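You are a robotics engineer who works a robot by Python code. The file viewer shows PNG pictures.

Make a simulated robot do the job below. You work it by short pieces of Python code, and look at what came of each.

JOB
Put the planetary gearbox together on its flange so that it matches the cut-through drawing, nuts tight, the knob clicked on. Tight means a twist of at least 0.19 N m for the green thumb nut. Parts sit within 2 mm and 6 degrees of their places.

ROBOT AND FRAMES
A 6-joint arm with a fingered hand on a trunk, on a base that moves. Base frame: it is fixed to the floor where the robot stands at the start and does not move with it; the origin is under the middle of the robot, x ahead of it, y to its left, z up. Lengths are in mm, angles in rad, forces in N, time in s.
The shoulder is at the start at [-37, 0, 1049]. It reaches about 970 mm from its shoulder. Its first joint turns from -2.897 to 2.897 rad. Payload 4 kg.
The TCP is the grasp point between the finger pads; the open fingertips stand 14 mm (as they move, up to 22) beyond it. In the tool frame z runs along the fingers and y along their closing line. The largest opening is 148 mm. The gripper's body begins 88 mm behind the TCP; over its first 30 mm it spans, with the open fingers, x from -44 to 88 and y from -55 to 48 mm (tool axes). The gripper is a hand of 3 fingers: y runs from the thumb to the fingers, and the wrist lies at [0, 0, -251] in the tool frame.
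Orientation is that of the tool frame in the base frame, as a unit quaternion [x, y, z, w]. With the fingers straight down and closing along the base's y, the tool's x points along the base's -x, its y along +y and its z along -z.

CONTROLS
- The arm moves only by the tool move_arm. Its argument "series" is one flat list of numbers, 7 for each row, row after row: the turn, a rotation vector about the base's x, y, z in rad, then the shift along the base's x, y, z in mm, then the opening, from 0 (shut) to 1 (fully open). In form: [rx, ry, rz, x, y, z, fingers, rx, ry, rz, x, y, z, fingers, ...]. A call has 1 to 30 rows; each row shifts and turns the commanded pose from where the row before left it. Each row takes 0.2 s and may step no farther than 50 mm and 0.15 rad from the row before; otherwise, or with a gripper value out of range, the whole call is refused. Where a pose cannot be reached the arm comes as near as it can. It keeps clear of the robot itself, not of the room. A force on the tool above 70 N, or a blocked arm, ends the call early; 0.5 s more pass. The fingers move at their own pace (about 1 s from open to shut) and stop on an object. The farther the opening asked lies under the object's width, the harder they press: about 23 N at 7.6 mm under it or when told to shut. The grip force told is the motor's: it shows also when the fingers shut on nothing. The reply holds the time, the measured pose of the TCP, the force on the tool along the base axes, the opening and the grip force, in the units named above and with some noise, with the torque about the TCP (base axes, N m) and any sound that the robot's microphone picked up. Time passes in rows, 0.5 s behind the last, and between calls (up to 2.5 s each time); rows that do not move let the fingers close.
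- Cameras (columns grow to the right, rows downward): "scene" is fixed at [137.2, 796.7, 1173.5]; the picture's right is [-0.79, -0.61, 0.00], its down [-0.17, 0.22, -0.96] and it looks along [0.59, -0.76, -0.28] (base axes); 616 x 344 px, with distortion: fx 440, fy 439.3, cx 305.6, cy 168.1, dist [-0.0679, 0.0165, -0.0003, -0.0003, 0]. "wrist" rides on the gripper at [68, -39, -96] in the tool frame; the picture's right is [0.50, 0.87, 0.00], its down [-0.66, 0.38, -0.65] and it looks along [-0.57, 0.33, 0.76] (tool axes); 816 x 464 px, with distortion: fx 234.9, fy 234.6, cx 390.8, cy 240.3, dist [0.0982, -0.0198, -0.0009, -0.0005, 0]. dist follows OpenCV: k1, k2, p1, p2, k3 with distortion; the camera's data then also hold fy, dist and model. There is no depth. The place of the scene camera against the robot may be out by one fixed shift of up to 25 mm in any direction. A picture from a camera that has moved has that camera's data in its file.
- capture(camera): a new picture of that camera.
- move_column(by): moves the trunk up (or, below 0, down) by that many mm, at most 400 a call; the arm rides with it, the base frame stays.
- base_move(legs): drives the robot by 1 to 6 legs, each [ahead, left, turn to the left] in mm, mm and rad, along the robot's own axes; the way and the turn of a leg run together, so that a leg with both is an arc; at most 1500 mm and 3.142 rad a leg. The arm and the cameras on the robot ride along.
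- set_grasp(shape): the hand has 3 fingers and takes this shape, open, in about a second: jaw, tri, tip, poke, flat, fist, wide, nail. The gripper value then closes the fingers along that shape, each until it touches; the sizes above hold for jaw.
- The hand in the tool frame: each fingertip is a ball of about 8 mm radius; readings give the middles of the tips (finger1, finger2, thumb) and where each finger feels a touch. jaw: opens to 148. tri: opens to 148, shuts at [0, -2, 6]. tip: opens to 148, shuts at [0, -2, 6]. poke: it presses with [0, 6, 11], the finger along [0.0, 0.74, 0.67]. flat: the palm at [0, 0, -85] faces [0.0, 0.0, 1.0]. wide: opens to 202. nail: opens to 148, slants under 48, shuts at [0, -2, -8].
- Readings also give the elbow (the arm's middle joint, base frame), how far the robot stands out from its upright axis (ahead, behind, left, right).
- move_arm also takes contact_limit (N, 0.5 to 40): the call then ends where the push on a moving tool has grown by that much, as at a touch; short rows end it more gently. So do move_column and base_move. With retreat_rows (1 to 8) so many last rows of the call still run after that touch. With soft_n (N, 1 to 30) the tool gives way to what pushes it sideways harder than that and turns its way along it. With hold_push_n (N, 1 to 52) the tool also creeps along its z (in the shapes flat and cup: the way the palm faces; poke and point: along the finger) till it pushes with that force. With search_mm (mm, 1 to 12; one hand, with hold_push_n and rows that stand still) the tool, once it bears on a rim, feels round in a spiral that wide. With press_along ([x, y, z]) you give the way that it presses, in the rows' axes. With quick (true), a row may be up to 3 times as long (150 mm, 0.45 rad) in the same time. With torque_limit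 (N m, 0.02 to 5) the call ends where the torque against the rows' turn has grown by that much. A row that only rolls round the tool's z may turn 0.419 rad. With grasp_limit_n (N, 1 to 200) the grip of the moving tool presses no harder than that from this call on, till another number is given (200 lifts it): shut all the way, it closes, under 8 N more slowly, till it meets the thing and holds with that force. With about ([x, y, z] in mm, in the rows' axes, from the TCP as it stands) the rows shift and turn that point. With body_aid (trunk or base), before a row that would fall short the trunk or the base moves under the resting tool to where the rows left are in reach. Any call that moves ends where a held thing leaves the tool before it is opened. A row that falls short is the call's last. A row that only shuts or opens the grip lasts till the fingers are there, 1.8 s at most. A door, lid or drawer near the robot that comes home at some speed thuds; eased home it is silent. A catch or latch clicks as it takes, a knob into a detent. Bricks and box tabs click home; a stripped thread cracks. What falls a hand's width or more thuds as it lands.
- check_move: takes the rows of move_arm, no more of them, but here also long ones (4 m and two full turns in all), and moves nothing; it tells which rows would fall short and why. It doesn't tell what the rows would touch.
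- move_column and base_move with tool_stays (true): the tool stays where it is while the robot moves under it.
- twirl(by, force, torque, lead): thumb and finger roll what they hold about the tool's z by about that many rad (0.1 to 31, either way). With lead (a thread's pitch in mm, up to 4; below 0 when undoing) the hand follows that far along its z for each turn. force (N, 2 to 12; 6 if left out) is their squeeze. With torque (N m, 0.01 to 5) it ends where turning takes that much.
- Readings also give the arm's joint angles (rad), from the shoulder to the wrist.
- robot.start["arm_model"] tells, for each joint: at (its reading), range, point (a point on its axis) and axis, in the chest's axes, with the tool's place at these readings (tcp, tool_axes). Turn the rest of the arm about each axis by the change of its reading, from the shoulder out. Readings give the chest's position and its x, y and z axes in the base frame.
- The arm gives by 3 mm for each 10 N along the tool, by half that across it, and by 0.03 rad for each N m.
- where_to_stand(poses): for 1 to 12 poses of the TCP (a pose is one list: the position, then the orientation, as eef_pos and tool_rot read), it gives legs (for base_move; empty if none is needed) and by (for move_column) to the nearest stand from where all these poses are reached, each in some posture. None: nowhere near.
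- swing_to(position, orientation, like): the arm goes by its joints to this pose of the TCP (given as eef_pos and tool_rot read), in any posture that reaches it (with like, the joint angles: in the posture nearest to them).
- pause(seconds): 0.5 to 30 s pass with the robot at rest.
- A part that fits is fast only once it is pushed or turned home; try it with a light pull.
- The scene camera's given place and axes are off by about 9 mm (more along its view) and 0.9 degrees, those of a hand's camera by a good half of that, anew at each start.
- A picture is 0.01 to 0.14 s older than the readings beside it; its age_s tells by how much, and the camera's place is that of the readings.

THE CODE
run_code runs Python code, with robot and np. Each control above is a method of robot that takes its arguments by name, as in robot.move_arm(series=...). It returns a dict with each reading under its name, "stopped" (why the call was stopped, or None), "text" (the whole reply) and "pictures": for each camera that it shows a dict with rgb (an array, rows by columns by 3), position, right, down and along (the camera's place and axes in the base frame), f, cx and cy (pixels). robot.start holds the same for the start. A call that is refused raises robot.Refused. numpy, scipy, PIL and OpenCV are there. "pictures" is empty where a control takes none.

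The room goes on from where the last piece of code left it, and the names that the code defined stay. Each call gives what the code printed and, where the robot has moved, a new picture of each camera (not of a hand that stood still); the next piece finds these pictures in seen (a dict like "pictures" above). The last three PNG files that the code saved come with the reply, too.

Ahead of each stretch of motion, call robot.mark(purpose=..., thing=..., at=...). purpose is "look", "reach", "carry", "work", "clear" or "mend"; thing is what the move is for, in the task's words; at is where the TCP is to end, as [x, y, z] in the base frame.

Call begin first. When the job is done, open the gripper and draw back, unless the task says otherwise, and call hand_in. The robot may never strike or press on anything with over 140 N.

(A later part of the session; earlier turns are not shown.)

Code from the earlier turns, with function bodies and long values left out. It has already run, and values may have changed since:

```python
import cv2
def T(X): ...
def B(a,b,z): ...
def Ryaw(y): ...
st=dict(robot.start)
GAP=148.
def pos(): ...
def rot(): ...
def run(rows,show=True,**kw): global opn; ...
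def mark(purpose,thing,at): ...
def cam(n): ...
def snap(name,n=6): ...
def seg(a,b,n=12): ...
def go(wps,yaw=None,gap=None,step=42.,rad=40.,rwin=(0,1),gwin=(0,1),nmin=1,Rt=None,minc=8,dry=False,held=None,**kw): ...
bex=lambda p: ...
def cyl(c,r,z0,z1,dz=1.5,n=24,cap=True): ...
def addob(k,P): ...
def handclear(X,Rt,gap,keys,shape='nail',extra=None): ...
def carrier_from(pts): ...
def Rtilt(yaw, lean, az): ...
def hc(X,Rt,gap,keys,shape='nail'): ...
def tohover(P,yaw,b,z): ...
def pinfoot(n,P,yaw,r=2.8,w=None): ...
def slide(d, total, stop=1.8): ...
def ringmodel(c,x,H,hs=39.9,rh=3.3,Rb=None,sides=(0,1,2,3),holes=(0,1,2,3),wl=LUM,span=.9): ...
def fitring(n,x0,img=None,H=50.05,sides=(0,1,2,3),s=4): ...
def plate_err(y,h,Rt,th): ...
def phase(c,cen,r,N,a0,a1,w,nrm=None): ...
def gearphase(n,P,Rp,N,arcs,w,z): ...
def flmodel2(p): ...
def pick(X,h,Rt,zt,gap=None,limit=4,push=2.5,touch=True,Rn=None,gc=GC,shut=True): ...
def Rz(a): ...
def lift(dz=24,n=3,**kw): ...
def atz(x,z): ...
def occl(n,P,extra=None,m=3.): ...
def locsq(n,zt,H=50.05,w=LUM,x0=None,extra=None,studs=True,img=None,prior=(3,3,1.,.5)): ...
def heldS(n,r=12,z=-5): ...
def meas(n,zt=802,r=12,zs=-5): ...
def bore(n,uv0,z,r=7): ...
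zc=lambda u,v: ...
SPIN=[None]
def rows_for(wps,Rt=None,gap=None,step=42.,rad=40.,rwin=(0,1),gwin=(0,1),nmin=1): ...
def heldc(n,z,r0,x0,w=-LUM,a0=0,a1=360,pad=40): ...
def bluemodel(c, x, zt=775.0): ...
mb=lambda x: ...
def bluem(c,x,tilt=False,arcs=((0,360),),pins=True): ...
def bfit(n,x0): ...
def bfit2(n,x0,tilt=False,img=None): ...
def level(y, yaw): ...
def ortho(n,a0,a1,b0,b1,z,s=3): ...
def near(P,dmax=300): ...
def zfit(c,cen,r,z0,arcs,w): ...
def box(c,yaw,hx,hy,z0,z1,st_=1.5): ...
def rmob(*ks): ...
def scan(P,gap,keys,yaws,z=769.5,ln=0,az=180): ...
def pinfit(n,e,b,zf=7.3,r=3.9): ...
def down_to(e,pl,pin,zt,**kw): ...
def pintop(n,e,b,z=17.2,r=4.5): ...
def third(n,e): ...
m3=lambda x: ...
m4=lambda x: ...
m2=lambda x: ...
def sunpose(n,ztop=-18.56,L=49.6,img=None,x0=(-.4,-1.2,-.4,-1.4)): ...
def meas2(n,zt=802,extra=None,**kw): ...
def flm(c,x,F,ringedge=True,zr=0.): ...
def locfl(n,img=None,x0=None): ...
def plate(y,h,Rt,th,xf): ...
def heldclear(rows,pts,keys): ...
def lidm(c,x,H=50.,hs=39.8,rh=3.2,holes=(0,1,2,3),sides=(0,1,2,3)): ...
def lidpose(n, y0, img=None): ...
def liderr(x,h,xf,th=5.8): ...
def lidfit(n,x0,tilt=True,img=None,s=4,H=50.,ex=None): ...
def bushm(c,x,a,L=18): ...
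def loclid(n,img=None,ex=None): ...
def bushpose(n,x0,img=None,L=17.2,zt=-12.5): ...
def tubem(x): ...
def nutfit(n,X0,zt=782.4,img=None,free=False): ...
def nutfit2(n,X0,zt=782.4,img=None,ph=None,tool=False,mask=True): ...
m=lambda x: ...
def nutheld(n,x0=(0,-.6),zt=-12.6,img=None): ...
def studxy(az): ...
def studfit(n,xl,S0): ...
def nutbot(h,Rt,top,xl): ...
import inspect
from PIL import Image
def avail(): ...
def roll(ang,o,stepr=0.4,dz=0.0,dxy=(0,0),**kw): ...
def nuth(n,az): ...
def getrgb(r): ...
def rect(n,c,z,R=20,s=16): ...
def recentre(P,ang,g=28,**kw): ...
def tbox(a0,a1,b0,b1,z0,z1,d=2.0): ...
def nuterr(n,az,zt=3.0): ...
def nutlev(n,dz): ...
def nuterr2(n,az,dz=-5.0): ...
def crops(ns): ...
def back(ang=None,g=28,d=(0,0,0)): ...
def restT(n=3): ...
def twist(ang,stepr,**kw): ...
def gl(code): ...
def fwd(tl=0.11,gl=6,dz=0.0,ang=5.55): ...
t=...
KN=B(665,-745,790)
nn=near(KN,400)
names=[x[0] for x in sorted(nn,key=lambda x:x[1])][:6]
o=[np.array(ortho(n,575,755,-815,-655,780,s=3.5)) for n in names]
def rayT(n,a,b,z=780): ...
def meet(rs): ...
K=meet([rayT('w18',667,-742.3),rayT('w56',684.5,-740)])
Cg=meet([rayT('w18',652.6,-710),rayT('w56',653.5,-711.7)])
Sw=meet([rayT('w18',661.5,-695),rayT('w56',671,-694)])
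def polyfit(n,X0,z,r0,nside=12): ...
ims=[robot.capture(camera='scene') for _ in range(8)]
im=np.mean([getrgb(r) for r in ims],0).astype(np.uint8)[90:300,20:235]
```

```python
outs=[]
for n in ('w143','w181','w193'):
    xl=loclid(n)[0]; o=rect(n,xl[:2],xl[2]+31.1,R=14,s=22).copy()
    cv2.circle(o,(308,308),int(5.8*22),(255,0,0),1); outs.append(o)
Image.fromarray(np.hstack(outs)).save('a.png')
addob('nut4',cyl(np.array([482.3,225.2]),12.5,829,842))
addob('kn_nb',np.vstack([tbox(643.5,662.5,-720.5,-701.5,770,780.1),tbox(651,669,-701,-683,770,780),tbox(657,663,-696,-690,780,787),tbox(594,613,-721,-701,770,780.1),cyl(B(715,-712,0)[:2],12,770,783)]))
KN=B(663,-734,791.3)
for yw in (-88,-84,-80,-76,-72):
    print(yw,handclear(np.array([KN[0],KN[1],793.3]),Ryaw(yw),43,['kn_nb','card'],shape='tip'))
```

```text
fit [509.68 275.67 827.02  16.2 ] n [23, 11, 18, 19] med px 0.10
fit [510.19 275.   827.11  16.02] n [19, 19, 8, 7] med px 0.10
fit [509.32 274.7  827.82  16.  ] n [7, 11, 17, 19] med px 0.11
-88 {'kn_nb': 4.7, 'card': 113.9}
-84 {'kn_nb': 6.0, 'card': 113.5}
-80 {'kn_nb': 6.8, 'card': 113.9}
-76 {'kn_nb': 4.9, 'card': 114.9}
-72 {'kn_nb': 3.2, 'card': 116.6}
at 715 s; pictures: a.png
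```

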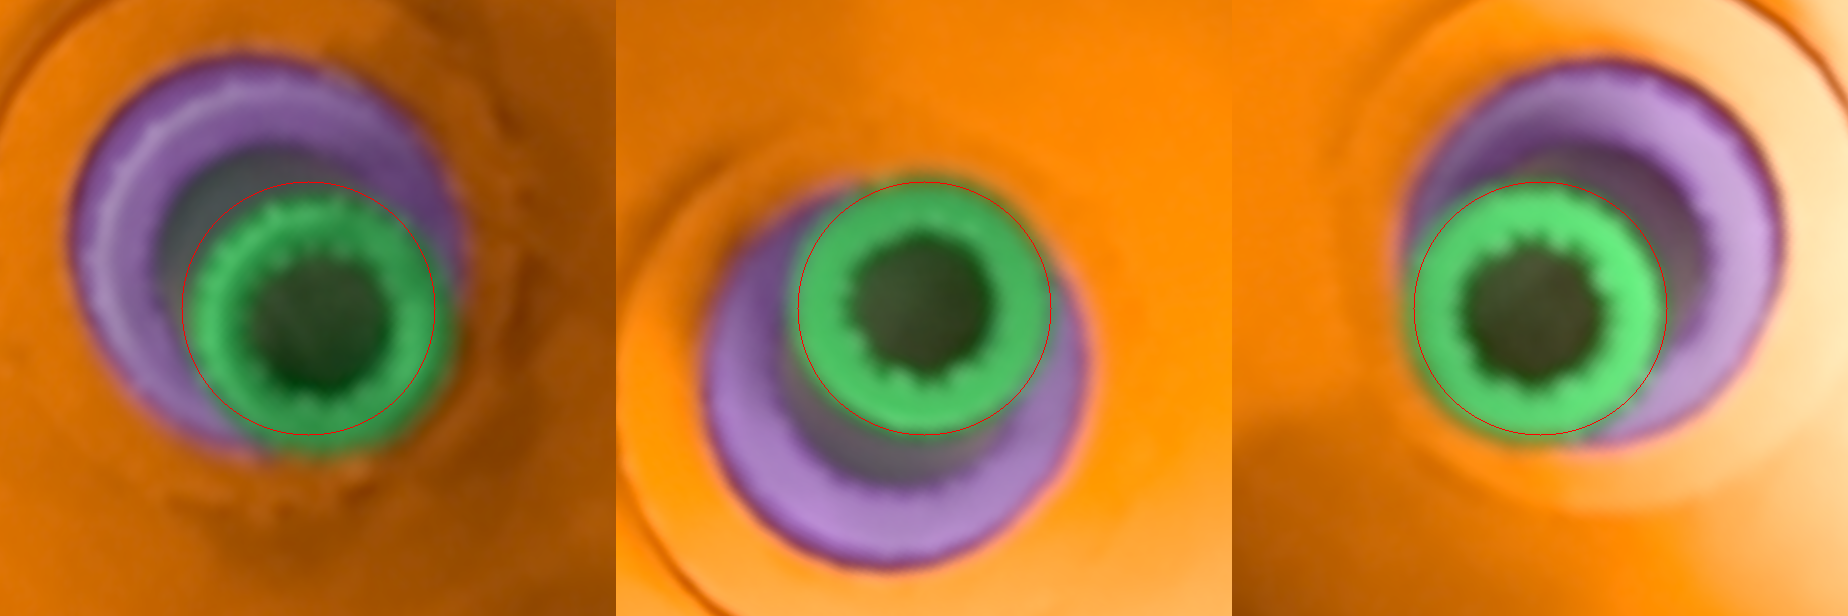

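```python
mark('clear','green thumb nut 4',[483,224.5,866])
G=43/GAP
r=run([[0,0,0,0,0,0.8,G],[0,0,0,0,0,9,G]])
mark('reach','black knob',[KN[0],KN[1],793.5])
H=np.array([KN[0],KN[1],820.0]); p0=pos()
wps=[p0+[0,0,24],B(620,45,900),B(800,-70,897),B(810,-560,890),B(715,-715,852),H+[0,0,8],H]
SPIN[0]=-1
try: r=go(wps,yaw=-80,gap=43,rwin=(0.08,0.9),minc=5,step=44)
finally: SPIN[0]=None
snap('w196'); print(st['fingertips'])
Image.fromarray(polyfit('w196',KN,791.3,18)).save('a.png')
```

```text
t716.3 pos [481.6, 225.4, 853.3] T [525.1  83.9 853.3] yaw 82.5 tilt [-0.01 -0.16] F [0.1, -0.6, -0.4] M [0.01, 0.02, -0.01] gap 44.0 grip 0.2 stop None
   > joints allow a turn about the tool's z of: [4.363, -1.571]
ik err 0.0 q [ 0.91  0.56  0.    1.79  0.22  0.69 -0.96] {'card': (12.8, 'cam', 4), 'studs': (27.2, 'finger', 0), 'shaft': (17.8, 'finger', 1), 'ring': (24.5, 'finger', 0), 'nut1': (33.0, 'finger', 1), 'nut2': (32.0, 'finger', 0), 'nut4': (18.0, 'finger', 0), 'kn_nb': (26.6, 'finger', 26)}
t722.1 pos [840.5, -520.0, 820.5] T [ 664.6 -731.5  820.5] yaw -79.7 tilt [-0.07 -0.09] F [0.9, 0.0, 0.5] M [0.0, -0.04, 0.0] gap 44.0 grip 0.1 stop None
   > joints allow a turn about the tool's z of: [3.84, -1.92]
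[[24.6, 15.1, 6.5], [-25.5, 15.1, 6.0], [-0.6, -29.7, 6.9]]
at 722 s; pictures: scene, wrist, a.png
```

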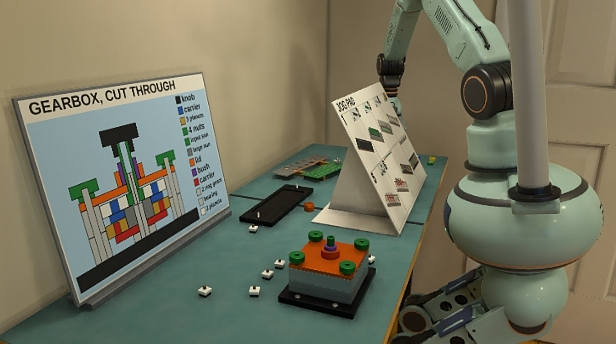

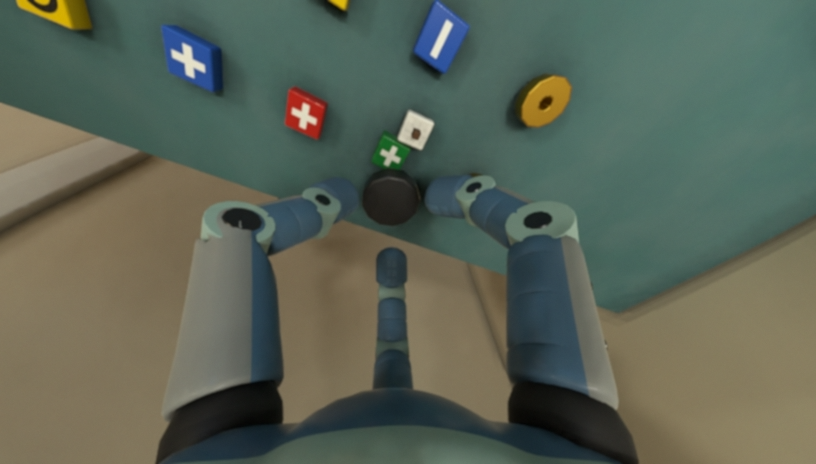

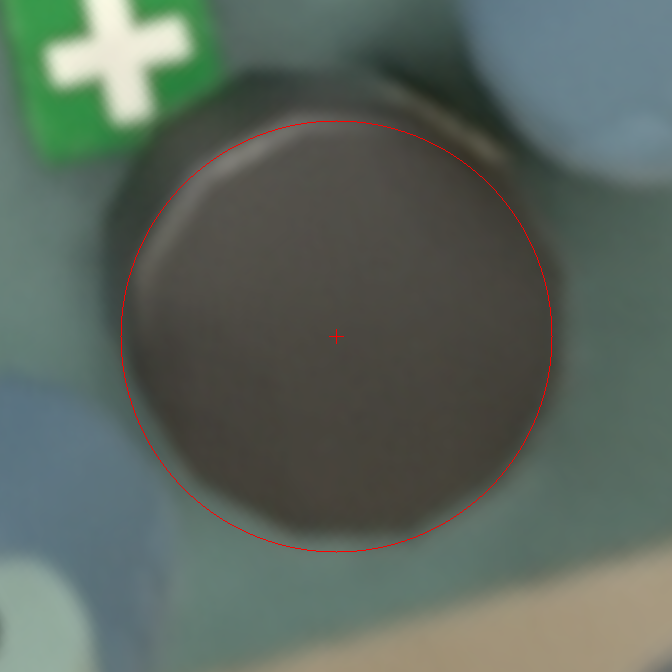

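```python
KN=KN+[0.6,1.0,0]
G=43/GAP
d=np.array([KN[0],KN[1],793.3])-rot()@np.array([0,0.3,0])-pos(); print(d)
r=run([[0,0,0,d[0]*0.8,d[1]*0.8,d[2]*0.35,G]]+[[0,0,0,d[0]*0.2*(f==0.3),d[1]*0.2*(f==0.3),d[2]*f,G] for f in (0.3,0.22,0.13)],contact_limit=2.5)
snap('w197')
Image.fromarray(polyfit('w197',pos(),791.3,18)).save('a.png')
```

```text
[ -0.56  -1.87 -27.2 ]
t723.5 pos [840.0, -524.3, 793.9] T [ 662.9 -735.5  793.9] yaw -79.7 tilt [-0.07 -0.09] F [0.1, 0.3, -0.4] M [0.02, 0.01, 0.02] gap 44.0 grip 0.0 stop None
   > joints allow a turn about the tool's z of: [4.014, -1.92]
at 724 s; pictures: scene, wrist, a.png
```

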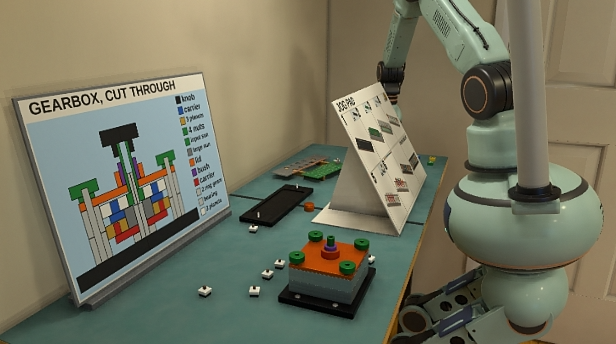

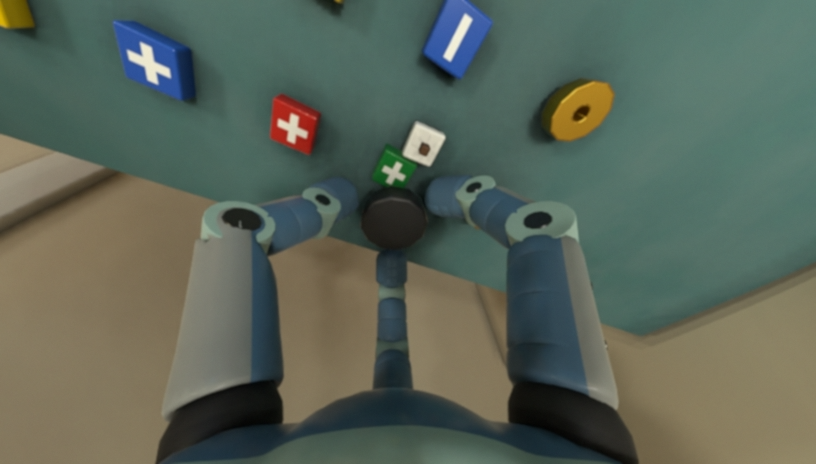

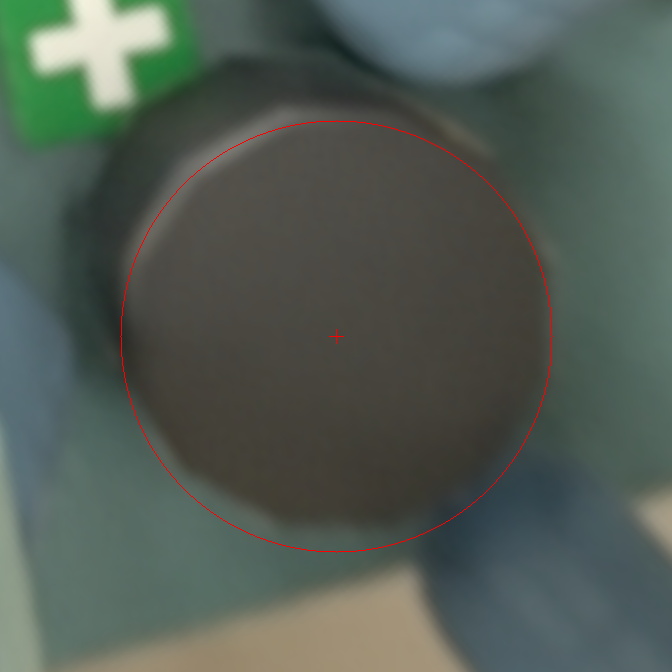

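```python
r=run([[0,0,0,0,0.8,-0.3,0],[0,0,0,0,0,0,0]],grasp_limit_n=7)
hK=pos(); snap('w198'); print(st['fingertips'])
mark('carry','black knob to the input shaft',[509.7,274.3,873])
r=run([[0,0,0,0,0,5,0],[0,0,0,0,0,10,0],[0,0,0,0,0,15,0]])
snap('w199')
Image.fromarray(np.hstack([polyfit('w198',hK,791.3,18),polyfit('w199',pos(),pos()[2]-(hK[2]-791.3),18)])).save('a.png')
```

```text
t724.7 pos [839.9, -524.2, 793.5] T [ 662.9 -735.4  793.5] yaw -79.7 tilt [-0.07 -0.09] F [0.5, 0.9, 0.7] M [0.03, -0.02, -0.02] gap 33.4 grip 6.8 stop None
   > touch: [[15.5, 9.6, 6.0], [-15.5, 9.3, 6.2], [0.2, -17.9, 6.9]]
   > joints allow a turn about the tool's z of: [4.014, -1.92]
[[20.9, 11.5, 5.7], [-21.5, 12.1, 6.4], [0.8, -23.4, 5.7]]
t725.7 pos [838.7, -524.1, 822.3] T [ 661.7 -735.   822.3] yaw -79.6 tilt [-0.07 -0.09] F [0.6, -0.9, -0.4] M [-0.03, -0.02, 0.0] gap 33.4 grip 7.0 stop None
   > touch: [[15.0, 10.3, 6.7], [-15.1, 8.8, 6.6], [0.6, -18.1, 6.4]]
   > joints allow a turn about the tool's z of: [3.84, -1.92]
at 726 s; pictures: scene, wrist, a.png
```

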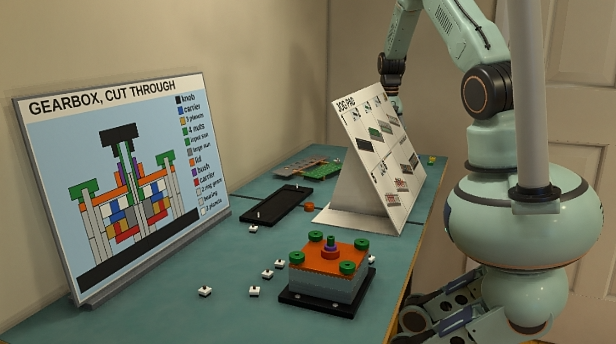

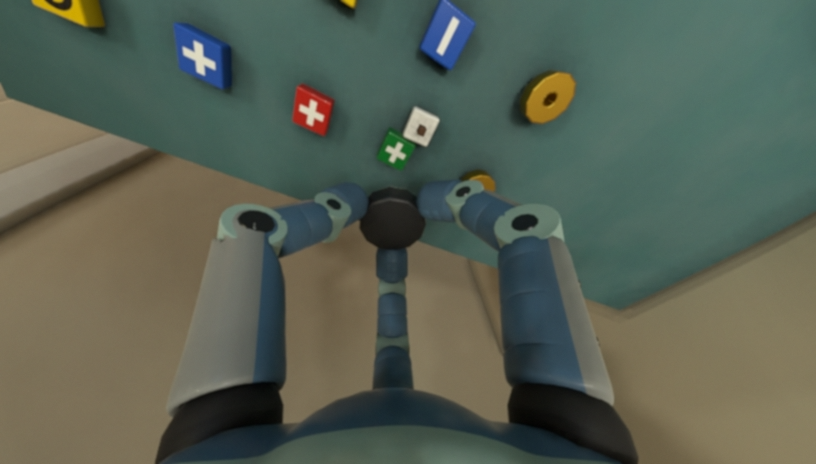

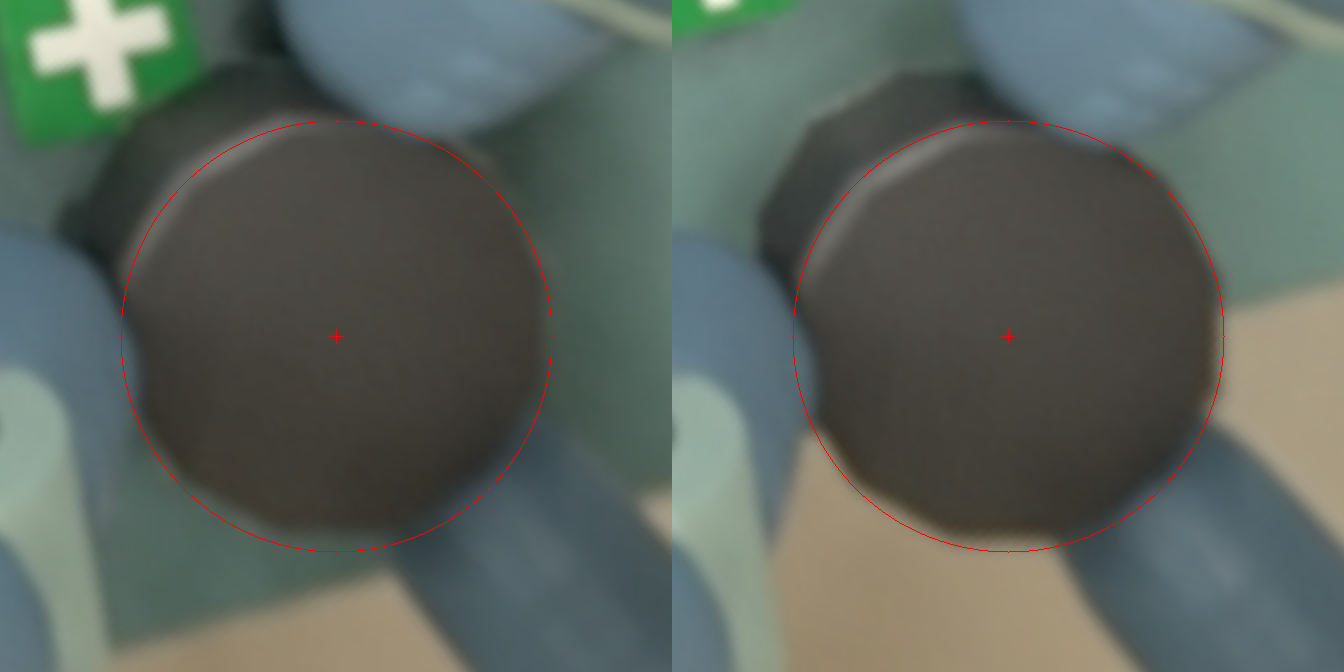

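```python
H=np.array([509.7,274.2,898.0])-[0,0.5,0]; p0=pos()
wps=[p0+[0,0,14],B(715,-700,868),B(810,-560,892),B(800,-70,903),B(690,80,912),H+[0,0,12],H]
r=go(wps,yaw=-80,minc=8,step=44)
snap('w200'); xl=loclid('w200')[0]
TUc=xl[:3]+[0.1,-0.2,31.5]
print(TUc, pos())
Image.fromarray(np.hstack([polyfit('w200',pos(),pos()[2]-2.2,18),polyfit('w200',TUc,TUc[2],5.8)])).save('a.png')
```

```text
ik err 0.0 q [-1.16  0.47  0.    1.74 -0.22  0.86  1.4 ] {'shaft': (28.7, 'finger', 26), 'ring': (39.0, 'finger', 26), 'nut1': (45.2, 'finger', 26), 'nut2': (48.2, 'finger', 26), 'nut3': (44.7, 'finger', 26), 'nut4': (49.9, 'finger', 26), 'kn_nb': (41.0, 'finger', 0)}
t731.5 pos [508.9, 274.2, 900.4] T [564.8 123.3 900.4] yaw -80.3 tilt [-0.16 -0.01] F [0.1, -0.2, -0.2] M [0.02, -0.02, -0.01] gap 34.0 grip 7.0 stop None
   > touch: [[15.4, 10.5, 6.1], [-16.8, 8.9, 5.2], [-1.0, -17.8, 6.6]]
   > joints allow a turn about the tool's z of: [1.571, -4.363]
fit [510.21 274.39 827.68  15.92] n [12, 27, 27, 0] med px 0.10
[510.31 274.19 859.18] [508.9 274.2 900.4]
at 731 s; pictures: scene, wrist, a.png
```

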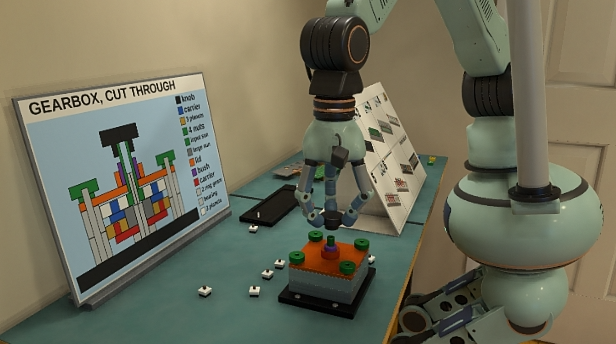

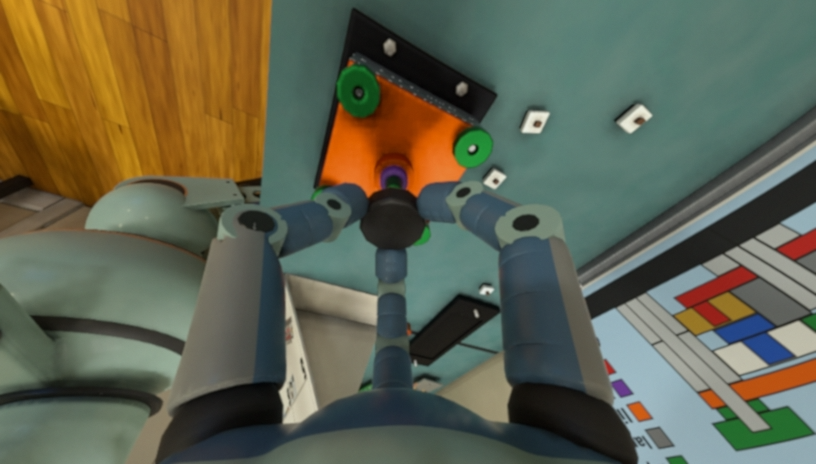

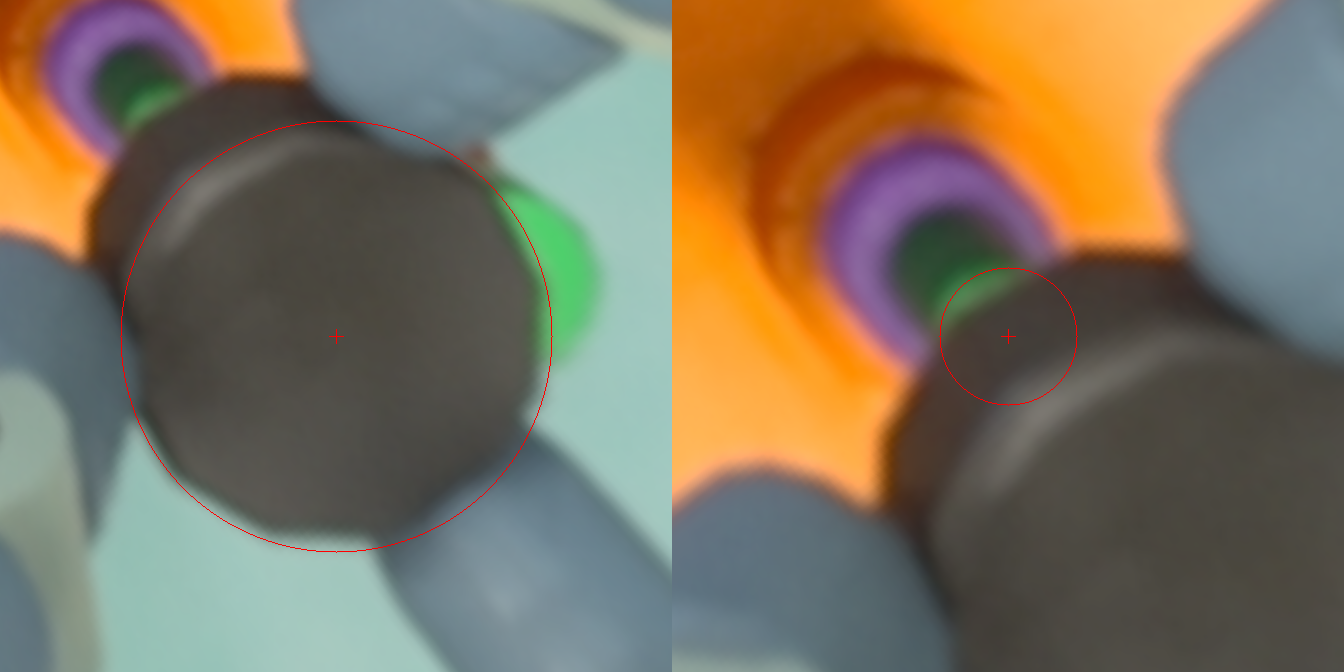

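```python
def kcrop(n):
    im=cam(n)['rgb'].astype(float)[175:265,347:437]
    im=np.clip((im/255)**0.55*330,0,255).astype(np.uint8)
    return cv2.resize(im,None,fx=8,fy=8,interpolation=cv2.INTER_CUBIC)
Image.fromarray(np.hstack([kcrop('w199'),kcrop('w200')])).save('a.png')
ims=[robot.capture(camera='scene') for _ in range(10)]
im=np.mean([getrgb(r) for r in ims],0)[195:270,295:370]
im=np.clip((im/255)**0.7*290,0,255).astype(np.uint8)
Image.fromarray(cv2.resize(im,None,fx=13,fy=13,interpolation=cv2.INTER_CUBIC)).save('b.png')
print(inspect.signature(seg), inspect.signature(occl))
```

```text
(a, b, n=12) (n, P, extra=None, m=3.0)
at 731 s; pictures: a.png, b.png
```

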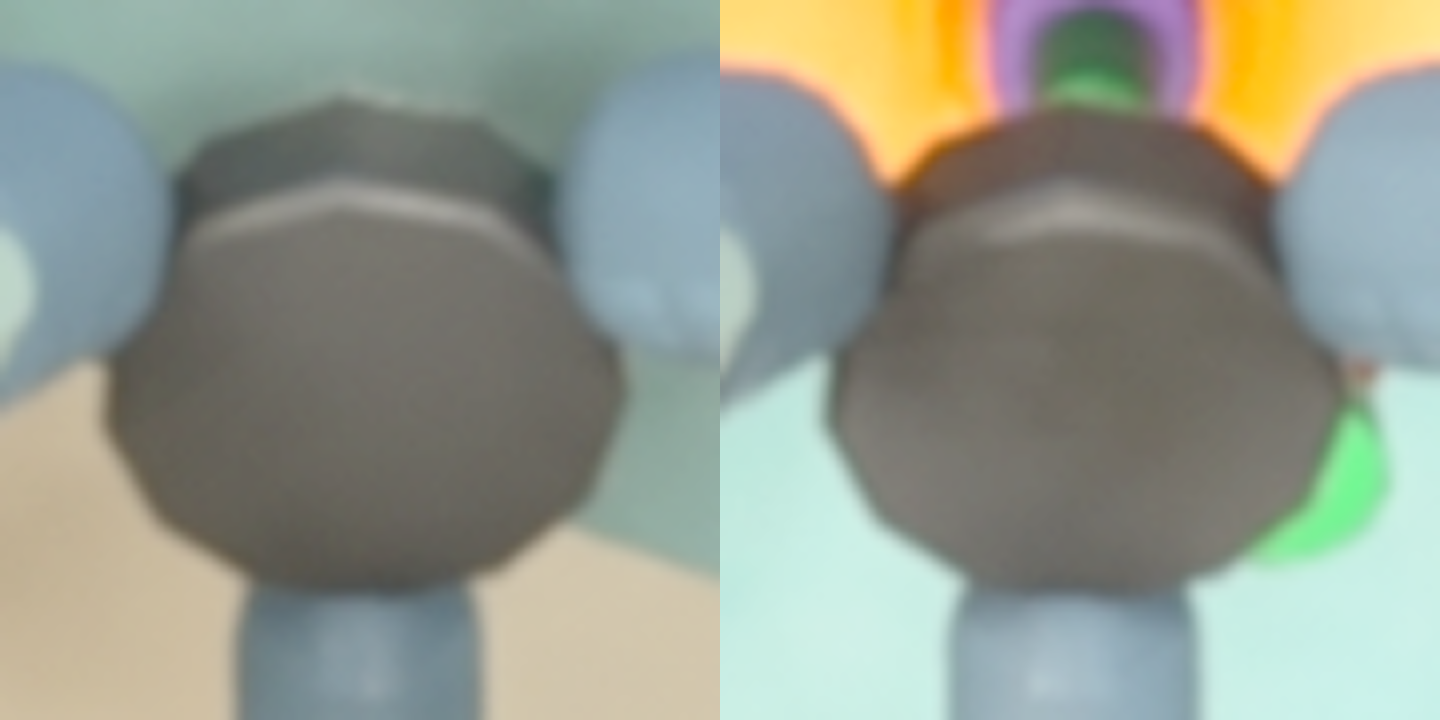

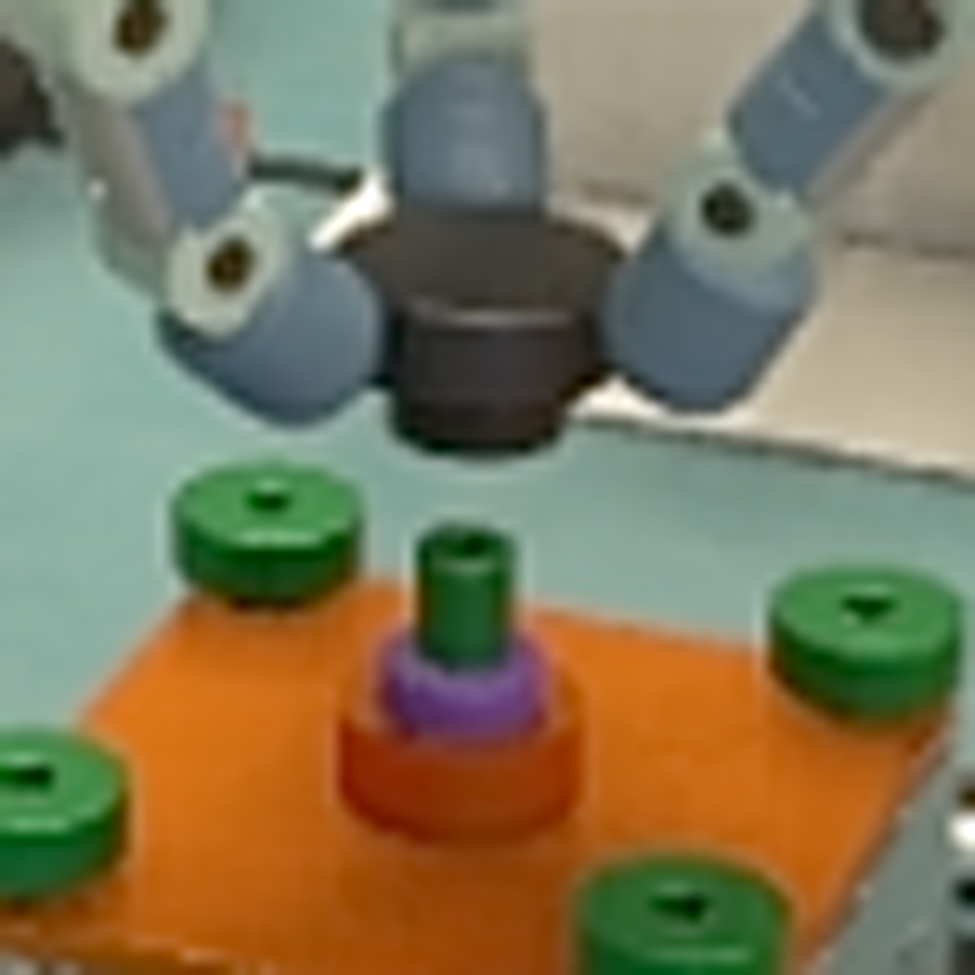

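```python
KB=rot().T@np.array([0.0,0.3,-24.2])
def kerr(n):
    xl=loclid(n)[0]; tu=xl[:3]+[0.1,-0.2,31.5]; kb=pos()+rot()@KB
    print('tube top',tu.round(2),'knob bottom',kb.round(2),'move',(tu-kb).round(2),'TCP over lid',round(pos()[2]-xl[2],2)); return tu-kb
e=kerr('w200'); d=e+[0,0,3.0]
r=run([[0,0,0,d[0]*0.8*f,d[1]*0.8*f,d[2]*f,0] for f in (0.55,0.3,0.15)],grasp_limit_n=10)
snap('w201'); e=kerr('w201')
def scrop(name='b.png'):
    ims=[robot.capture(camera='scene') for _ in range(10)]
    im=np.mean([getrgb(r) for r in ims],0)[205:280,295:370]
    im=np.clip((im/255)**0.7*290,0,255).astype(np.uint8)
    Image.fromarray(cv2.resize(im,None,fx=13,fy=13,interpolation=cv2.INTER_CUBIC)).save(name)
scrop()
```

```text
fit [510.21 274.39 827.68  15.92] n [12, 27, 27, 0] med px 0.10
tube top [510.31 274.19 859.18] knob bottom [508.9 274.5 876.2] move [  1.41  -0.31 -17.02] TCP over lid 72.72
t732.4 pos [509.4, 273.5, 885.9] T [565.1 122.5 885.9] yaw -80.3 tilt [-0.32 -0.03] F [0.0, 0.3, -1.0] M [-0.04, 0.02, 0.0] gap 34.4 grip 10.0 stop None
   > touch: [[15.9, 10.6, 5.8], [-15.6, 9.3, 5.8], [0.7, -15.9, 5.5]]
   > joints allow a turn about the tool's z of: [1.571, -4.363]
fit [508.84 274.43 828.23  15.89] n [9, 29, 23, 2] med px 0.10
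tube top [508.94 274.23 859.73] knob bottom [509.33 273.79 861.7 ] move [-0.39  0.43 -1.97] TCP over lid 57.67
at 732 s; pictures: scene, wrist, b.png
```

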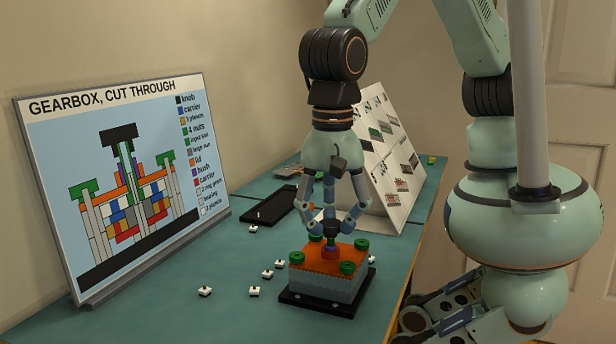

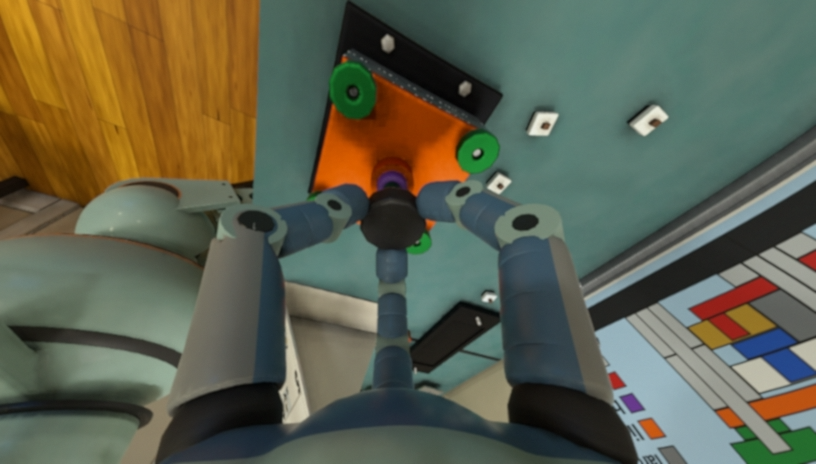

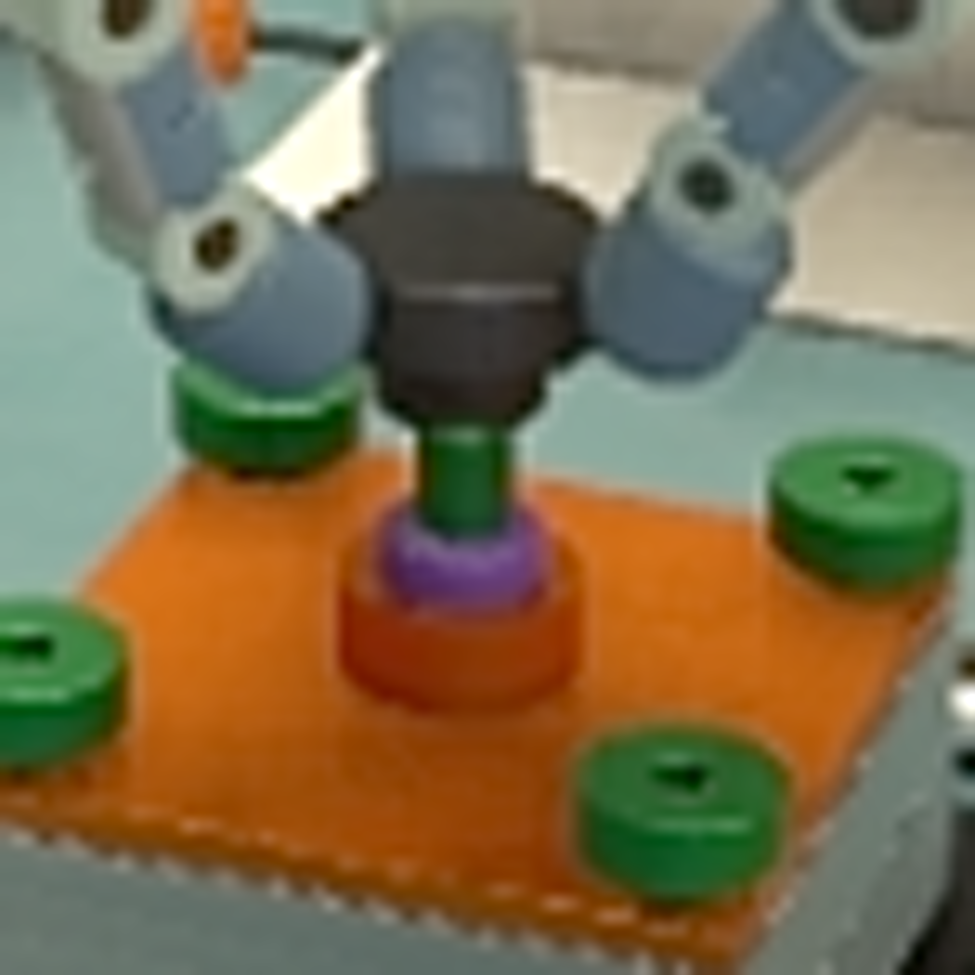

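```python
r=run([[0,0,0,-0.2,0.1,-1.0,0]]+[[0,0,0,0,0,-1.5,0]]*8,contact_limit=3)
print(r['text'])
snap('w202'); e=kerr('w202'); scrop()
```

```text
t733.8 pos [510.8, 273.7, 883.8] T [566.5 122.3 883.8] yaw -80.3 tilt [-0.32 -0.03] F [0.0, -0.1, 1.4] M [-0.04, -0.01, 0.02] gap 34.7 grip 10.0 stop stopped in row 4: the force on the tool changed by as much as was asked; the commanded pose now lies on the row's line, as far along as the tool got
   > touch: [[16.2, 10.4, 5.1], [-16.1, 9.7, 4.7], [0.0, -17.8, 5.7]]
   > joints allow a turn about the tool's z of: [1.571, -4.363]
   > stopped in row 4: the force on the tool changed by as much as was asked; the commanded pose now lies on the row's line, as far along as the tool got
time: 733.8
eef_pos: [510.8, 273.7, 883.8]
tool_rot: [0.645, 0.765, -0.002, -0.002]
contact_force: [0.0, -0.1, 1.4]
wrist_torque: [-0.04, -0.01, 0.02]
finger_gap: 34.7
grasp_force: 10.0
shape: tip
fingertips: [[21.4, 11.3, 5.3], [-20.8, 11.2, 5.3], [-0.5, -23.0, 4.7]]
touch: [[16.2, 10.4, 5.1], [-16.1, 9.7, 4.7], [0.0, -17.8, 5.7]]
joint angles: [-1.145, 0.496, 0.0, 1.749, -0.215, 0.834, 1.396]
elbow: [503.9, -4.5, 1339.5]
joints allow a turn about the tool's z of: [1.571, -4.363]
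trunk travel left (down, up): [-200.0, 117.0]
robot x, y, heading: [456.6, -222.1, 0.282]
stands out: [260.0, 309.0, 558.0, 260.0]
chest position: [393.8, -239.7, 1054.6]
chest axes: [[0.945, 0.2737, -0.1789], [-0.2782, 0.9605, 0.0001], [0.1718, 0.0497, 0.9839]]
stopped in row 4: the force on the tool changed by as much as was asked; the commanded pose now lies on the row's line, as far along as the tool got
fit [509.72 274.89 827.95  16.01] n [9, 29, 22, 3] med px 0.10
tube top [509.82 274.69 859.45] knob bottom [510.73 273.99 859.6 ] move [-0.91  0.7  -0.15] TCP over lid 55.85
at 734 s; pictures: scene, wrist, b.png
```

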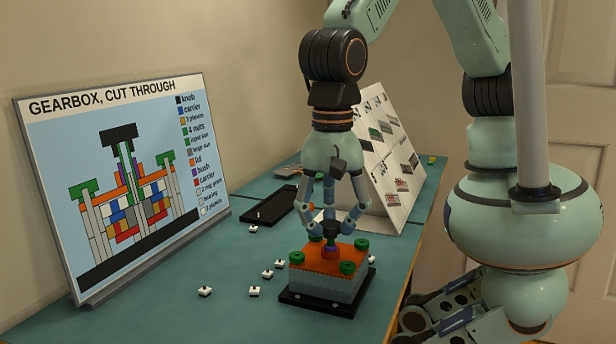

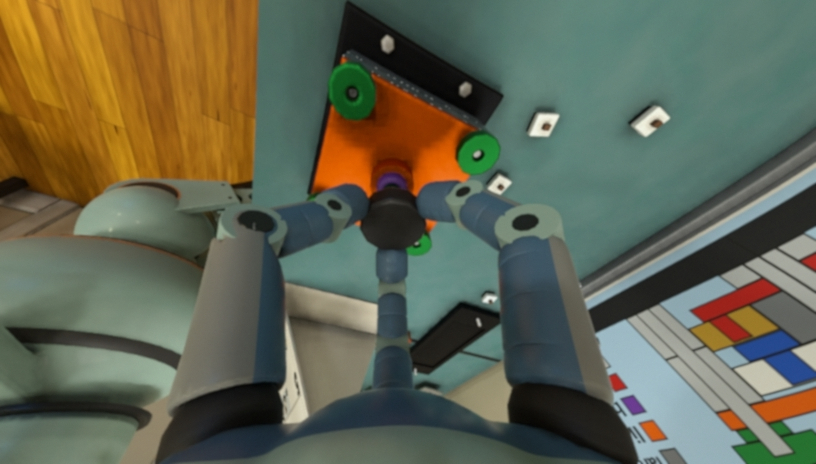

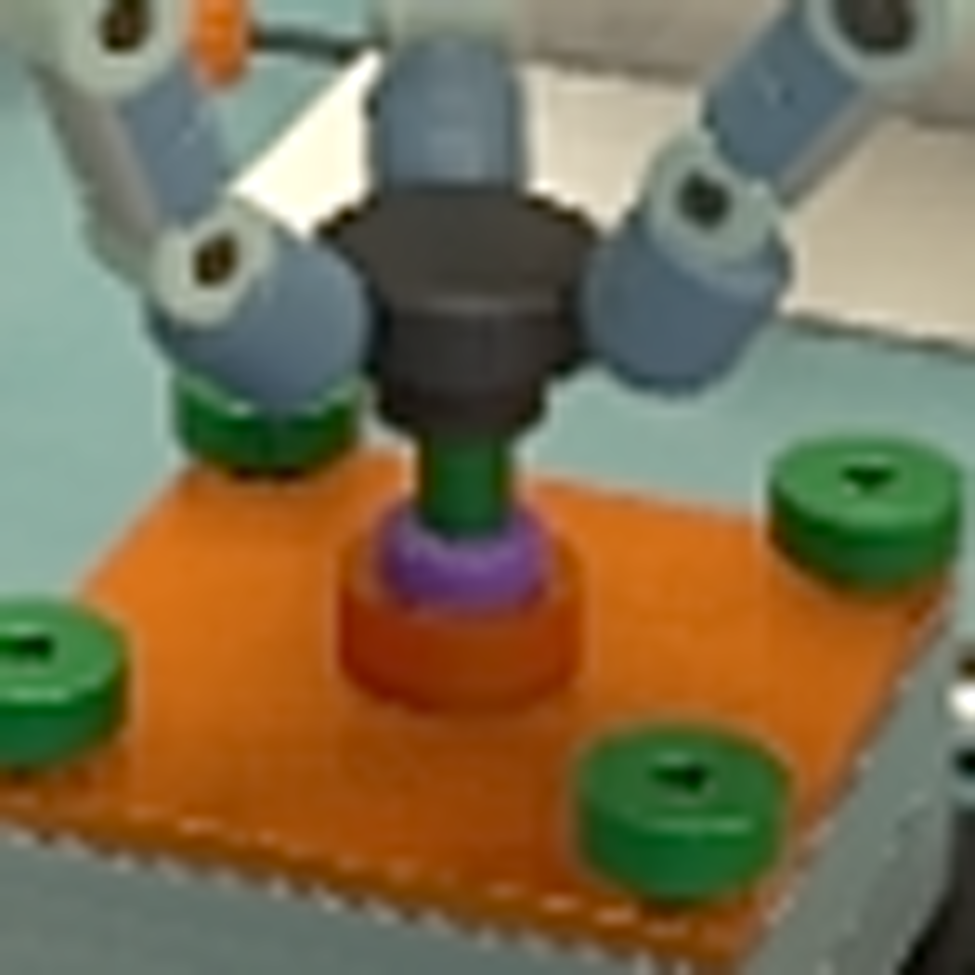

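```python
r=run([[0,0,0,-0.55,0.3,0,0],[0,0,0,-0.5,0.25,-0.3,0]]+[[0,0,0,0,0,-1.4,0]]*8,contact_limit=3.5)
print(r['text'].split('joint angles')[0])
snap('w203'); e=kerr('w203'); scrop()
```

```text
t735.1 pos [510.5, 274.0, 883.8] T [566.2 122.7 883.8] yaw -80.3 tilt [-0.32 -0.03] F [-0.7, -0.5, 1.9] M [0.01, -0.01, 0.0] gap 34.4 grip 9.6 stop stopped in row 4: the force on the tool changed by as much as was asked; the commanded pose now lies on the row's line, as far along as the tool got
   > touch: [[15.2, 10.5, 5.6], [-17.1, 9.1, 4.7], [-0.7, -17.0, 5.2]]
   > joints allow a turn about the tool's z of: [1.571, -4.363]
   > stopped in row 4: the force on the tool changed by as much as was asked; the commanded pose now lies on the row's line, as far along as the tool got
time: 735.1
eef_pos: [510.5, 274.0, 883.8]
tool_rot: [0.645, 0.765, -0.002, -0.002]
contact_force: [-0.7, -0.5, 1.9]
wrist_torque: [0.01, -0.01, 0.0]
finger_gap: 34.4
grasp_force: 9.6
shape: tip
fingertips: [[19.8, 13.1, 4.9], [-20.8, 11.2, 5.3], [-0.5, -23.0, 4.7]]
touch: [[15.2, 10.5, 5.6], [-17.1, 9.1, 4.7], [-0.7, -17.0, 5.2]]

fit [509.74 274.91 828.03  15.92] n [9, 29, 22, 3] med px 0.10
tube top [509.84 274.71 859.53] knob bottom [510.43 274.29 859.6 ] move [-0.59  0.42 -0.07] TCP over lid 55.77
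at 735 s; pictures: scene, wrist, b.png
```

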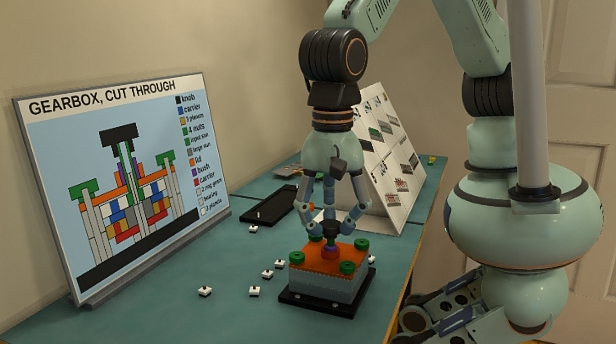

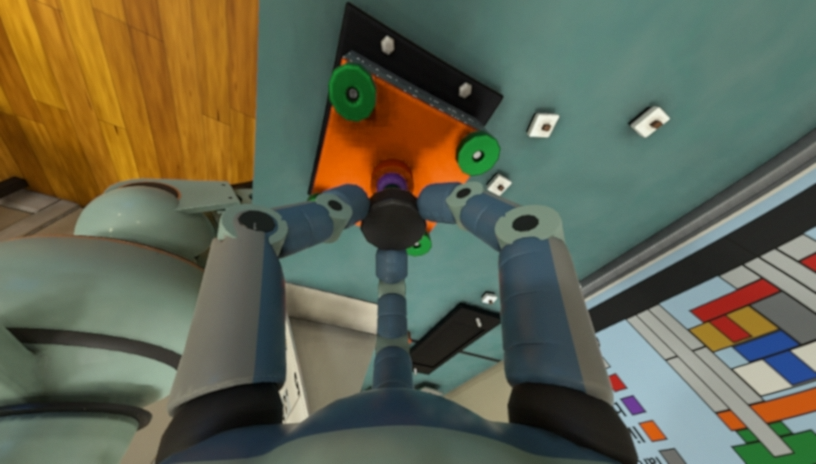

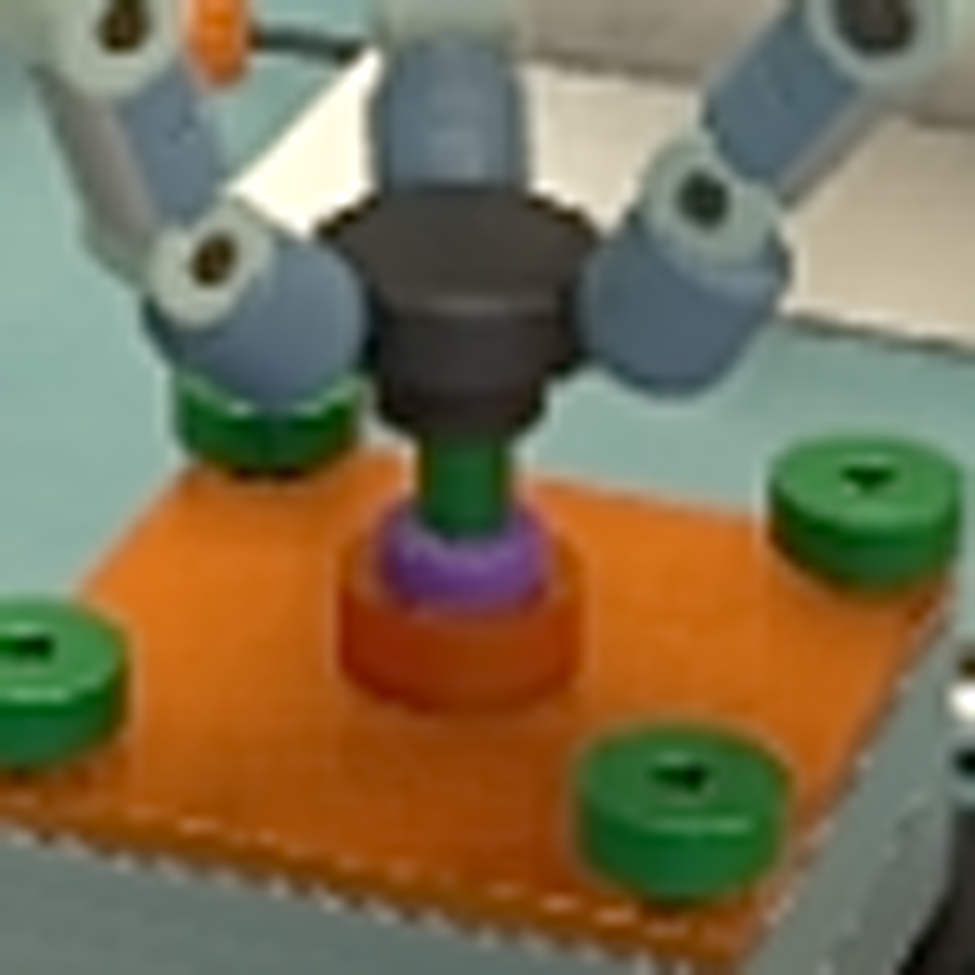

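```python
mark('work','black knob: press it on until it clicks',[509.8,274.3,873.7])
r=run([[0,0,0,0,0,0,0]]*3,hold_push_n=12,search_mm=2.5,grasp_limit_n=12)
print(r['text'])
snap('w204'); e=kerr('w204'); scrop()
```

```text
t741.4 pos [509.0, 275.9, 873.6] T [565.3 124.9 873.6] yaw -80.2 tilt [-0.03 -0.57] F [-1.1, 0.1, 2.9] M [-0.04, 0.01, 0.0] gap 35.4 grip 12.2 stop stopped in row 3: it sank and bears again, or is held from two sides; the commanded pose is now the measured one
   > mean force: [-0.05, -0.12, 4.29]
   > touch: [[16.0, 10.2, 5.4], [-16.8, 8.7, 5.5], [0.7, -17.9, 5.2]]
   > joints allow a turn about the tool's z of: [1.571, -4.363]
   > the tool went since the first touch: [-1.4, 2.1, -9.7]
   > heard: snap
   > stopped in row 3: it sank and bears again, or is held from two sides; the commanded pose is now the measured one
time: 741.4
eef_pos: [509.0, 275.9, 873.6]
tool_rot: [0.644, 0.765, -0.004, 0.003]
contact_force: [-1.1, 0.1, 2.9]
mean force: [-0.05, -0.12, 4.29]
wrist_torque: [-0.04, 0.01, 0.0]
finger_gap: 35.4
grasp_force: 12.2
shape: tip
fingertips: [[19.6, 11.7, 4.2], [-20.8, 11.2, 5.3], [-0.5, -23.0, 4.7]]
touch: [[16.0, 10.2, 5.4], [-16.8, 8.7, 5.5], [0.7, -17.9, 5.2]]
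joint angles: [-1.148, 0.524, 0.0, 1.737, -0.222, 0.833, 1.407]
elbow: [505.7, -0.5, 1331.3]
joints allow a turn about the tool's z of: [1.571, -4.363]
the tool went since the first touch: [-1.4, 2.1, -9.7]
trunk travel left (down, up): [-200.0, 117.0]
robot x, y, heading: [456.6, -222.1, 0.282]
stands out: [260.0, 309.0, 563.0, 260.0]
chest position: [393.8, -239.9, 1054.5]
chest axes: [[0.945, 0.2737, -0.1788], [-0.2782, 0.9605, 0.0003], [0.1718, 0.0495, 0.9839]]
heard: snap
stopped in row 3: it sank and bears again, or is held from two sides; the commanded pose is now the measured one
fit [509.38 274.82 827.97  16.13] n [11, 29, 18, 9] med px 0.10
tube top [509.48 274.62 859.47] knob bottom [509.05 275.96 849.4 ] move [ 0.42 -1.35 10.07] TCP over lid 45.63
at 741 s; pictures: scene, wrist, b.png
```

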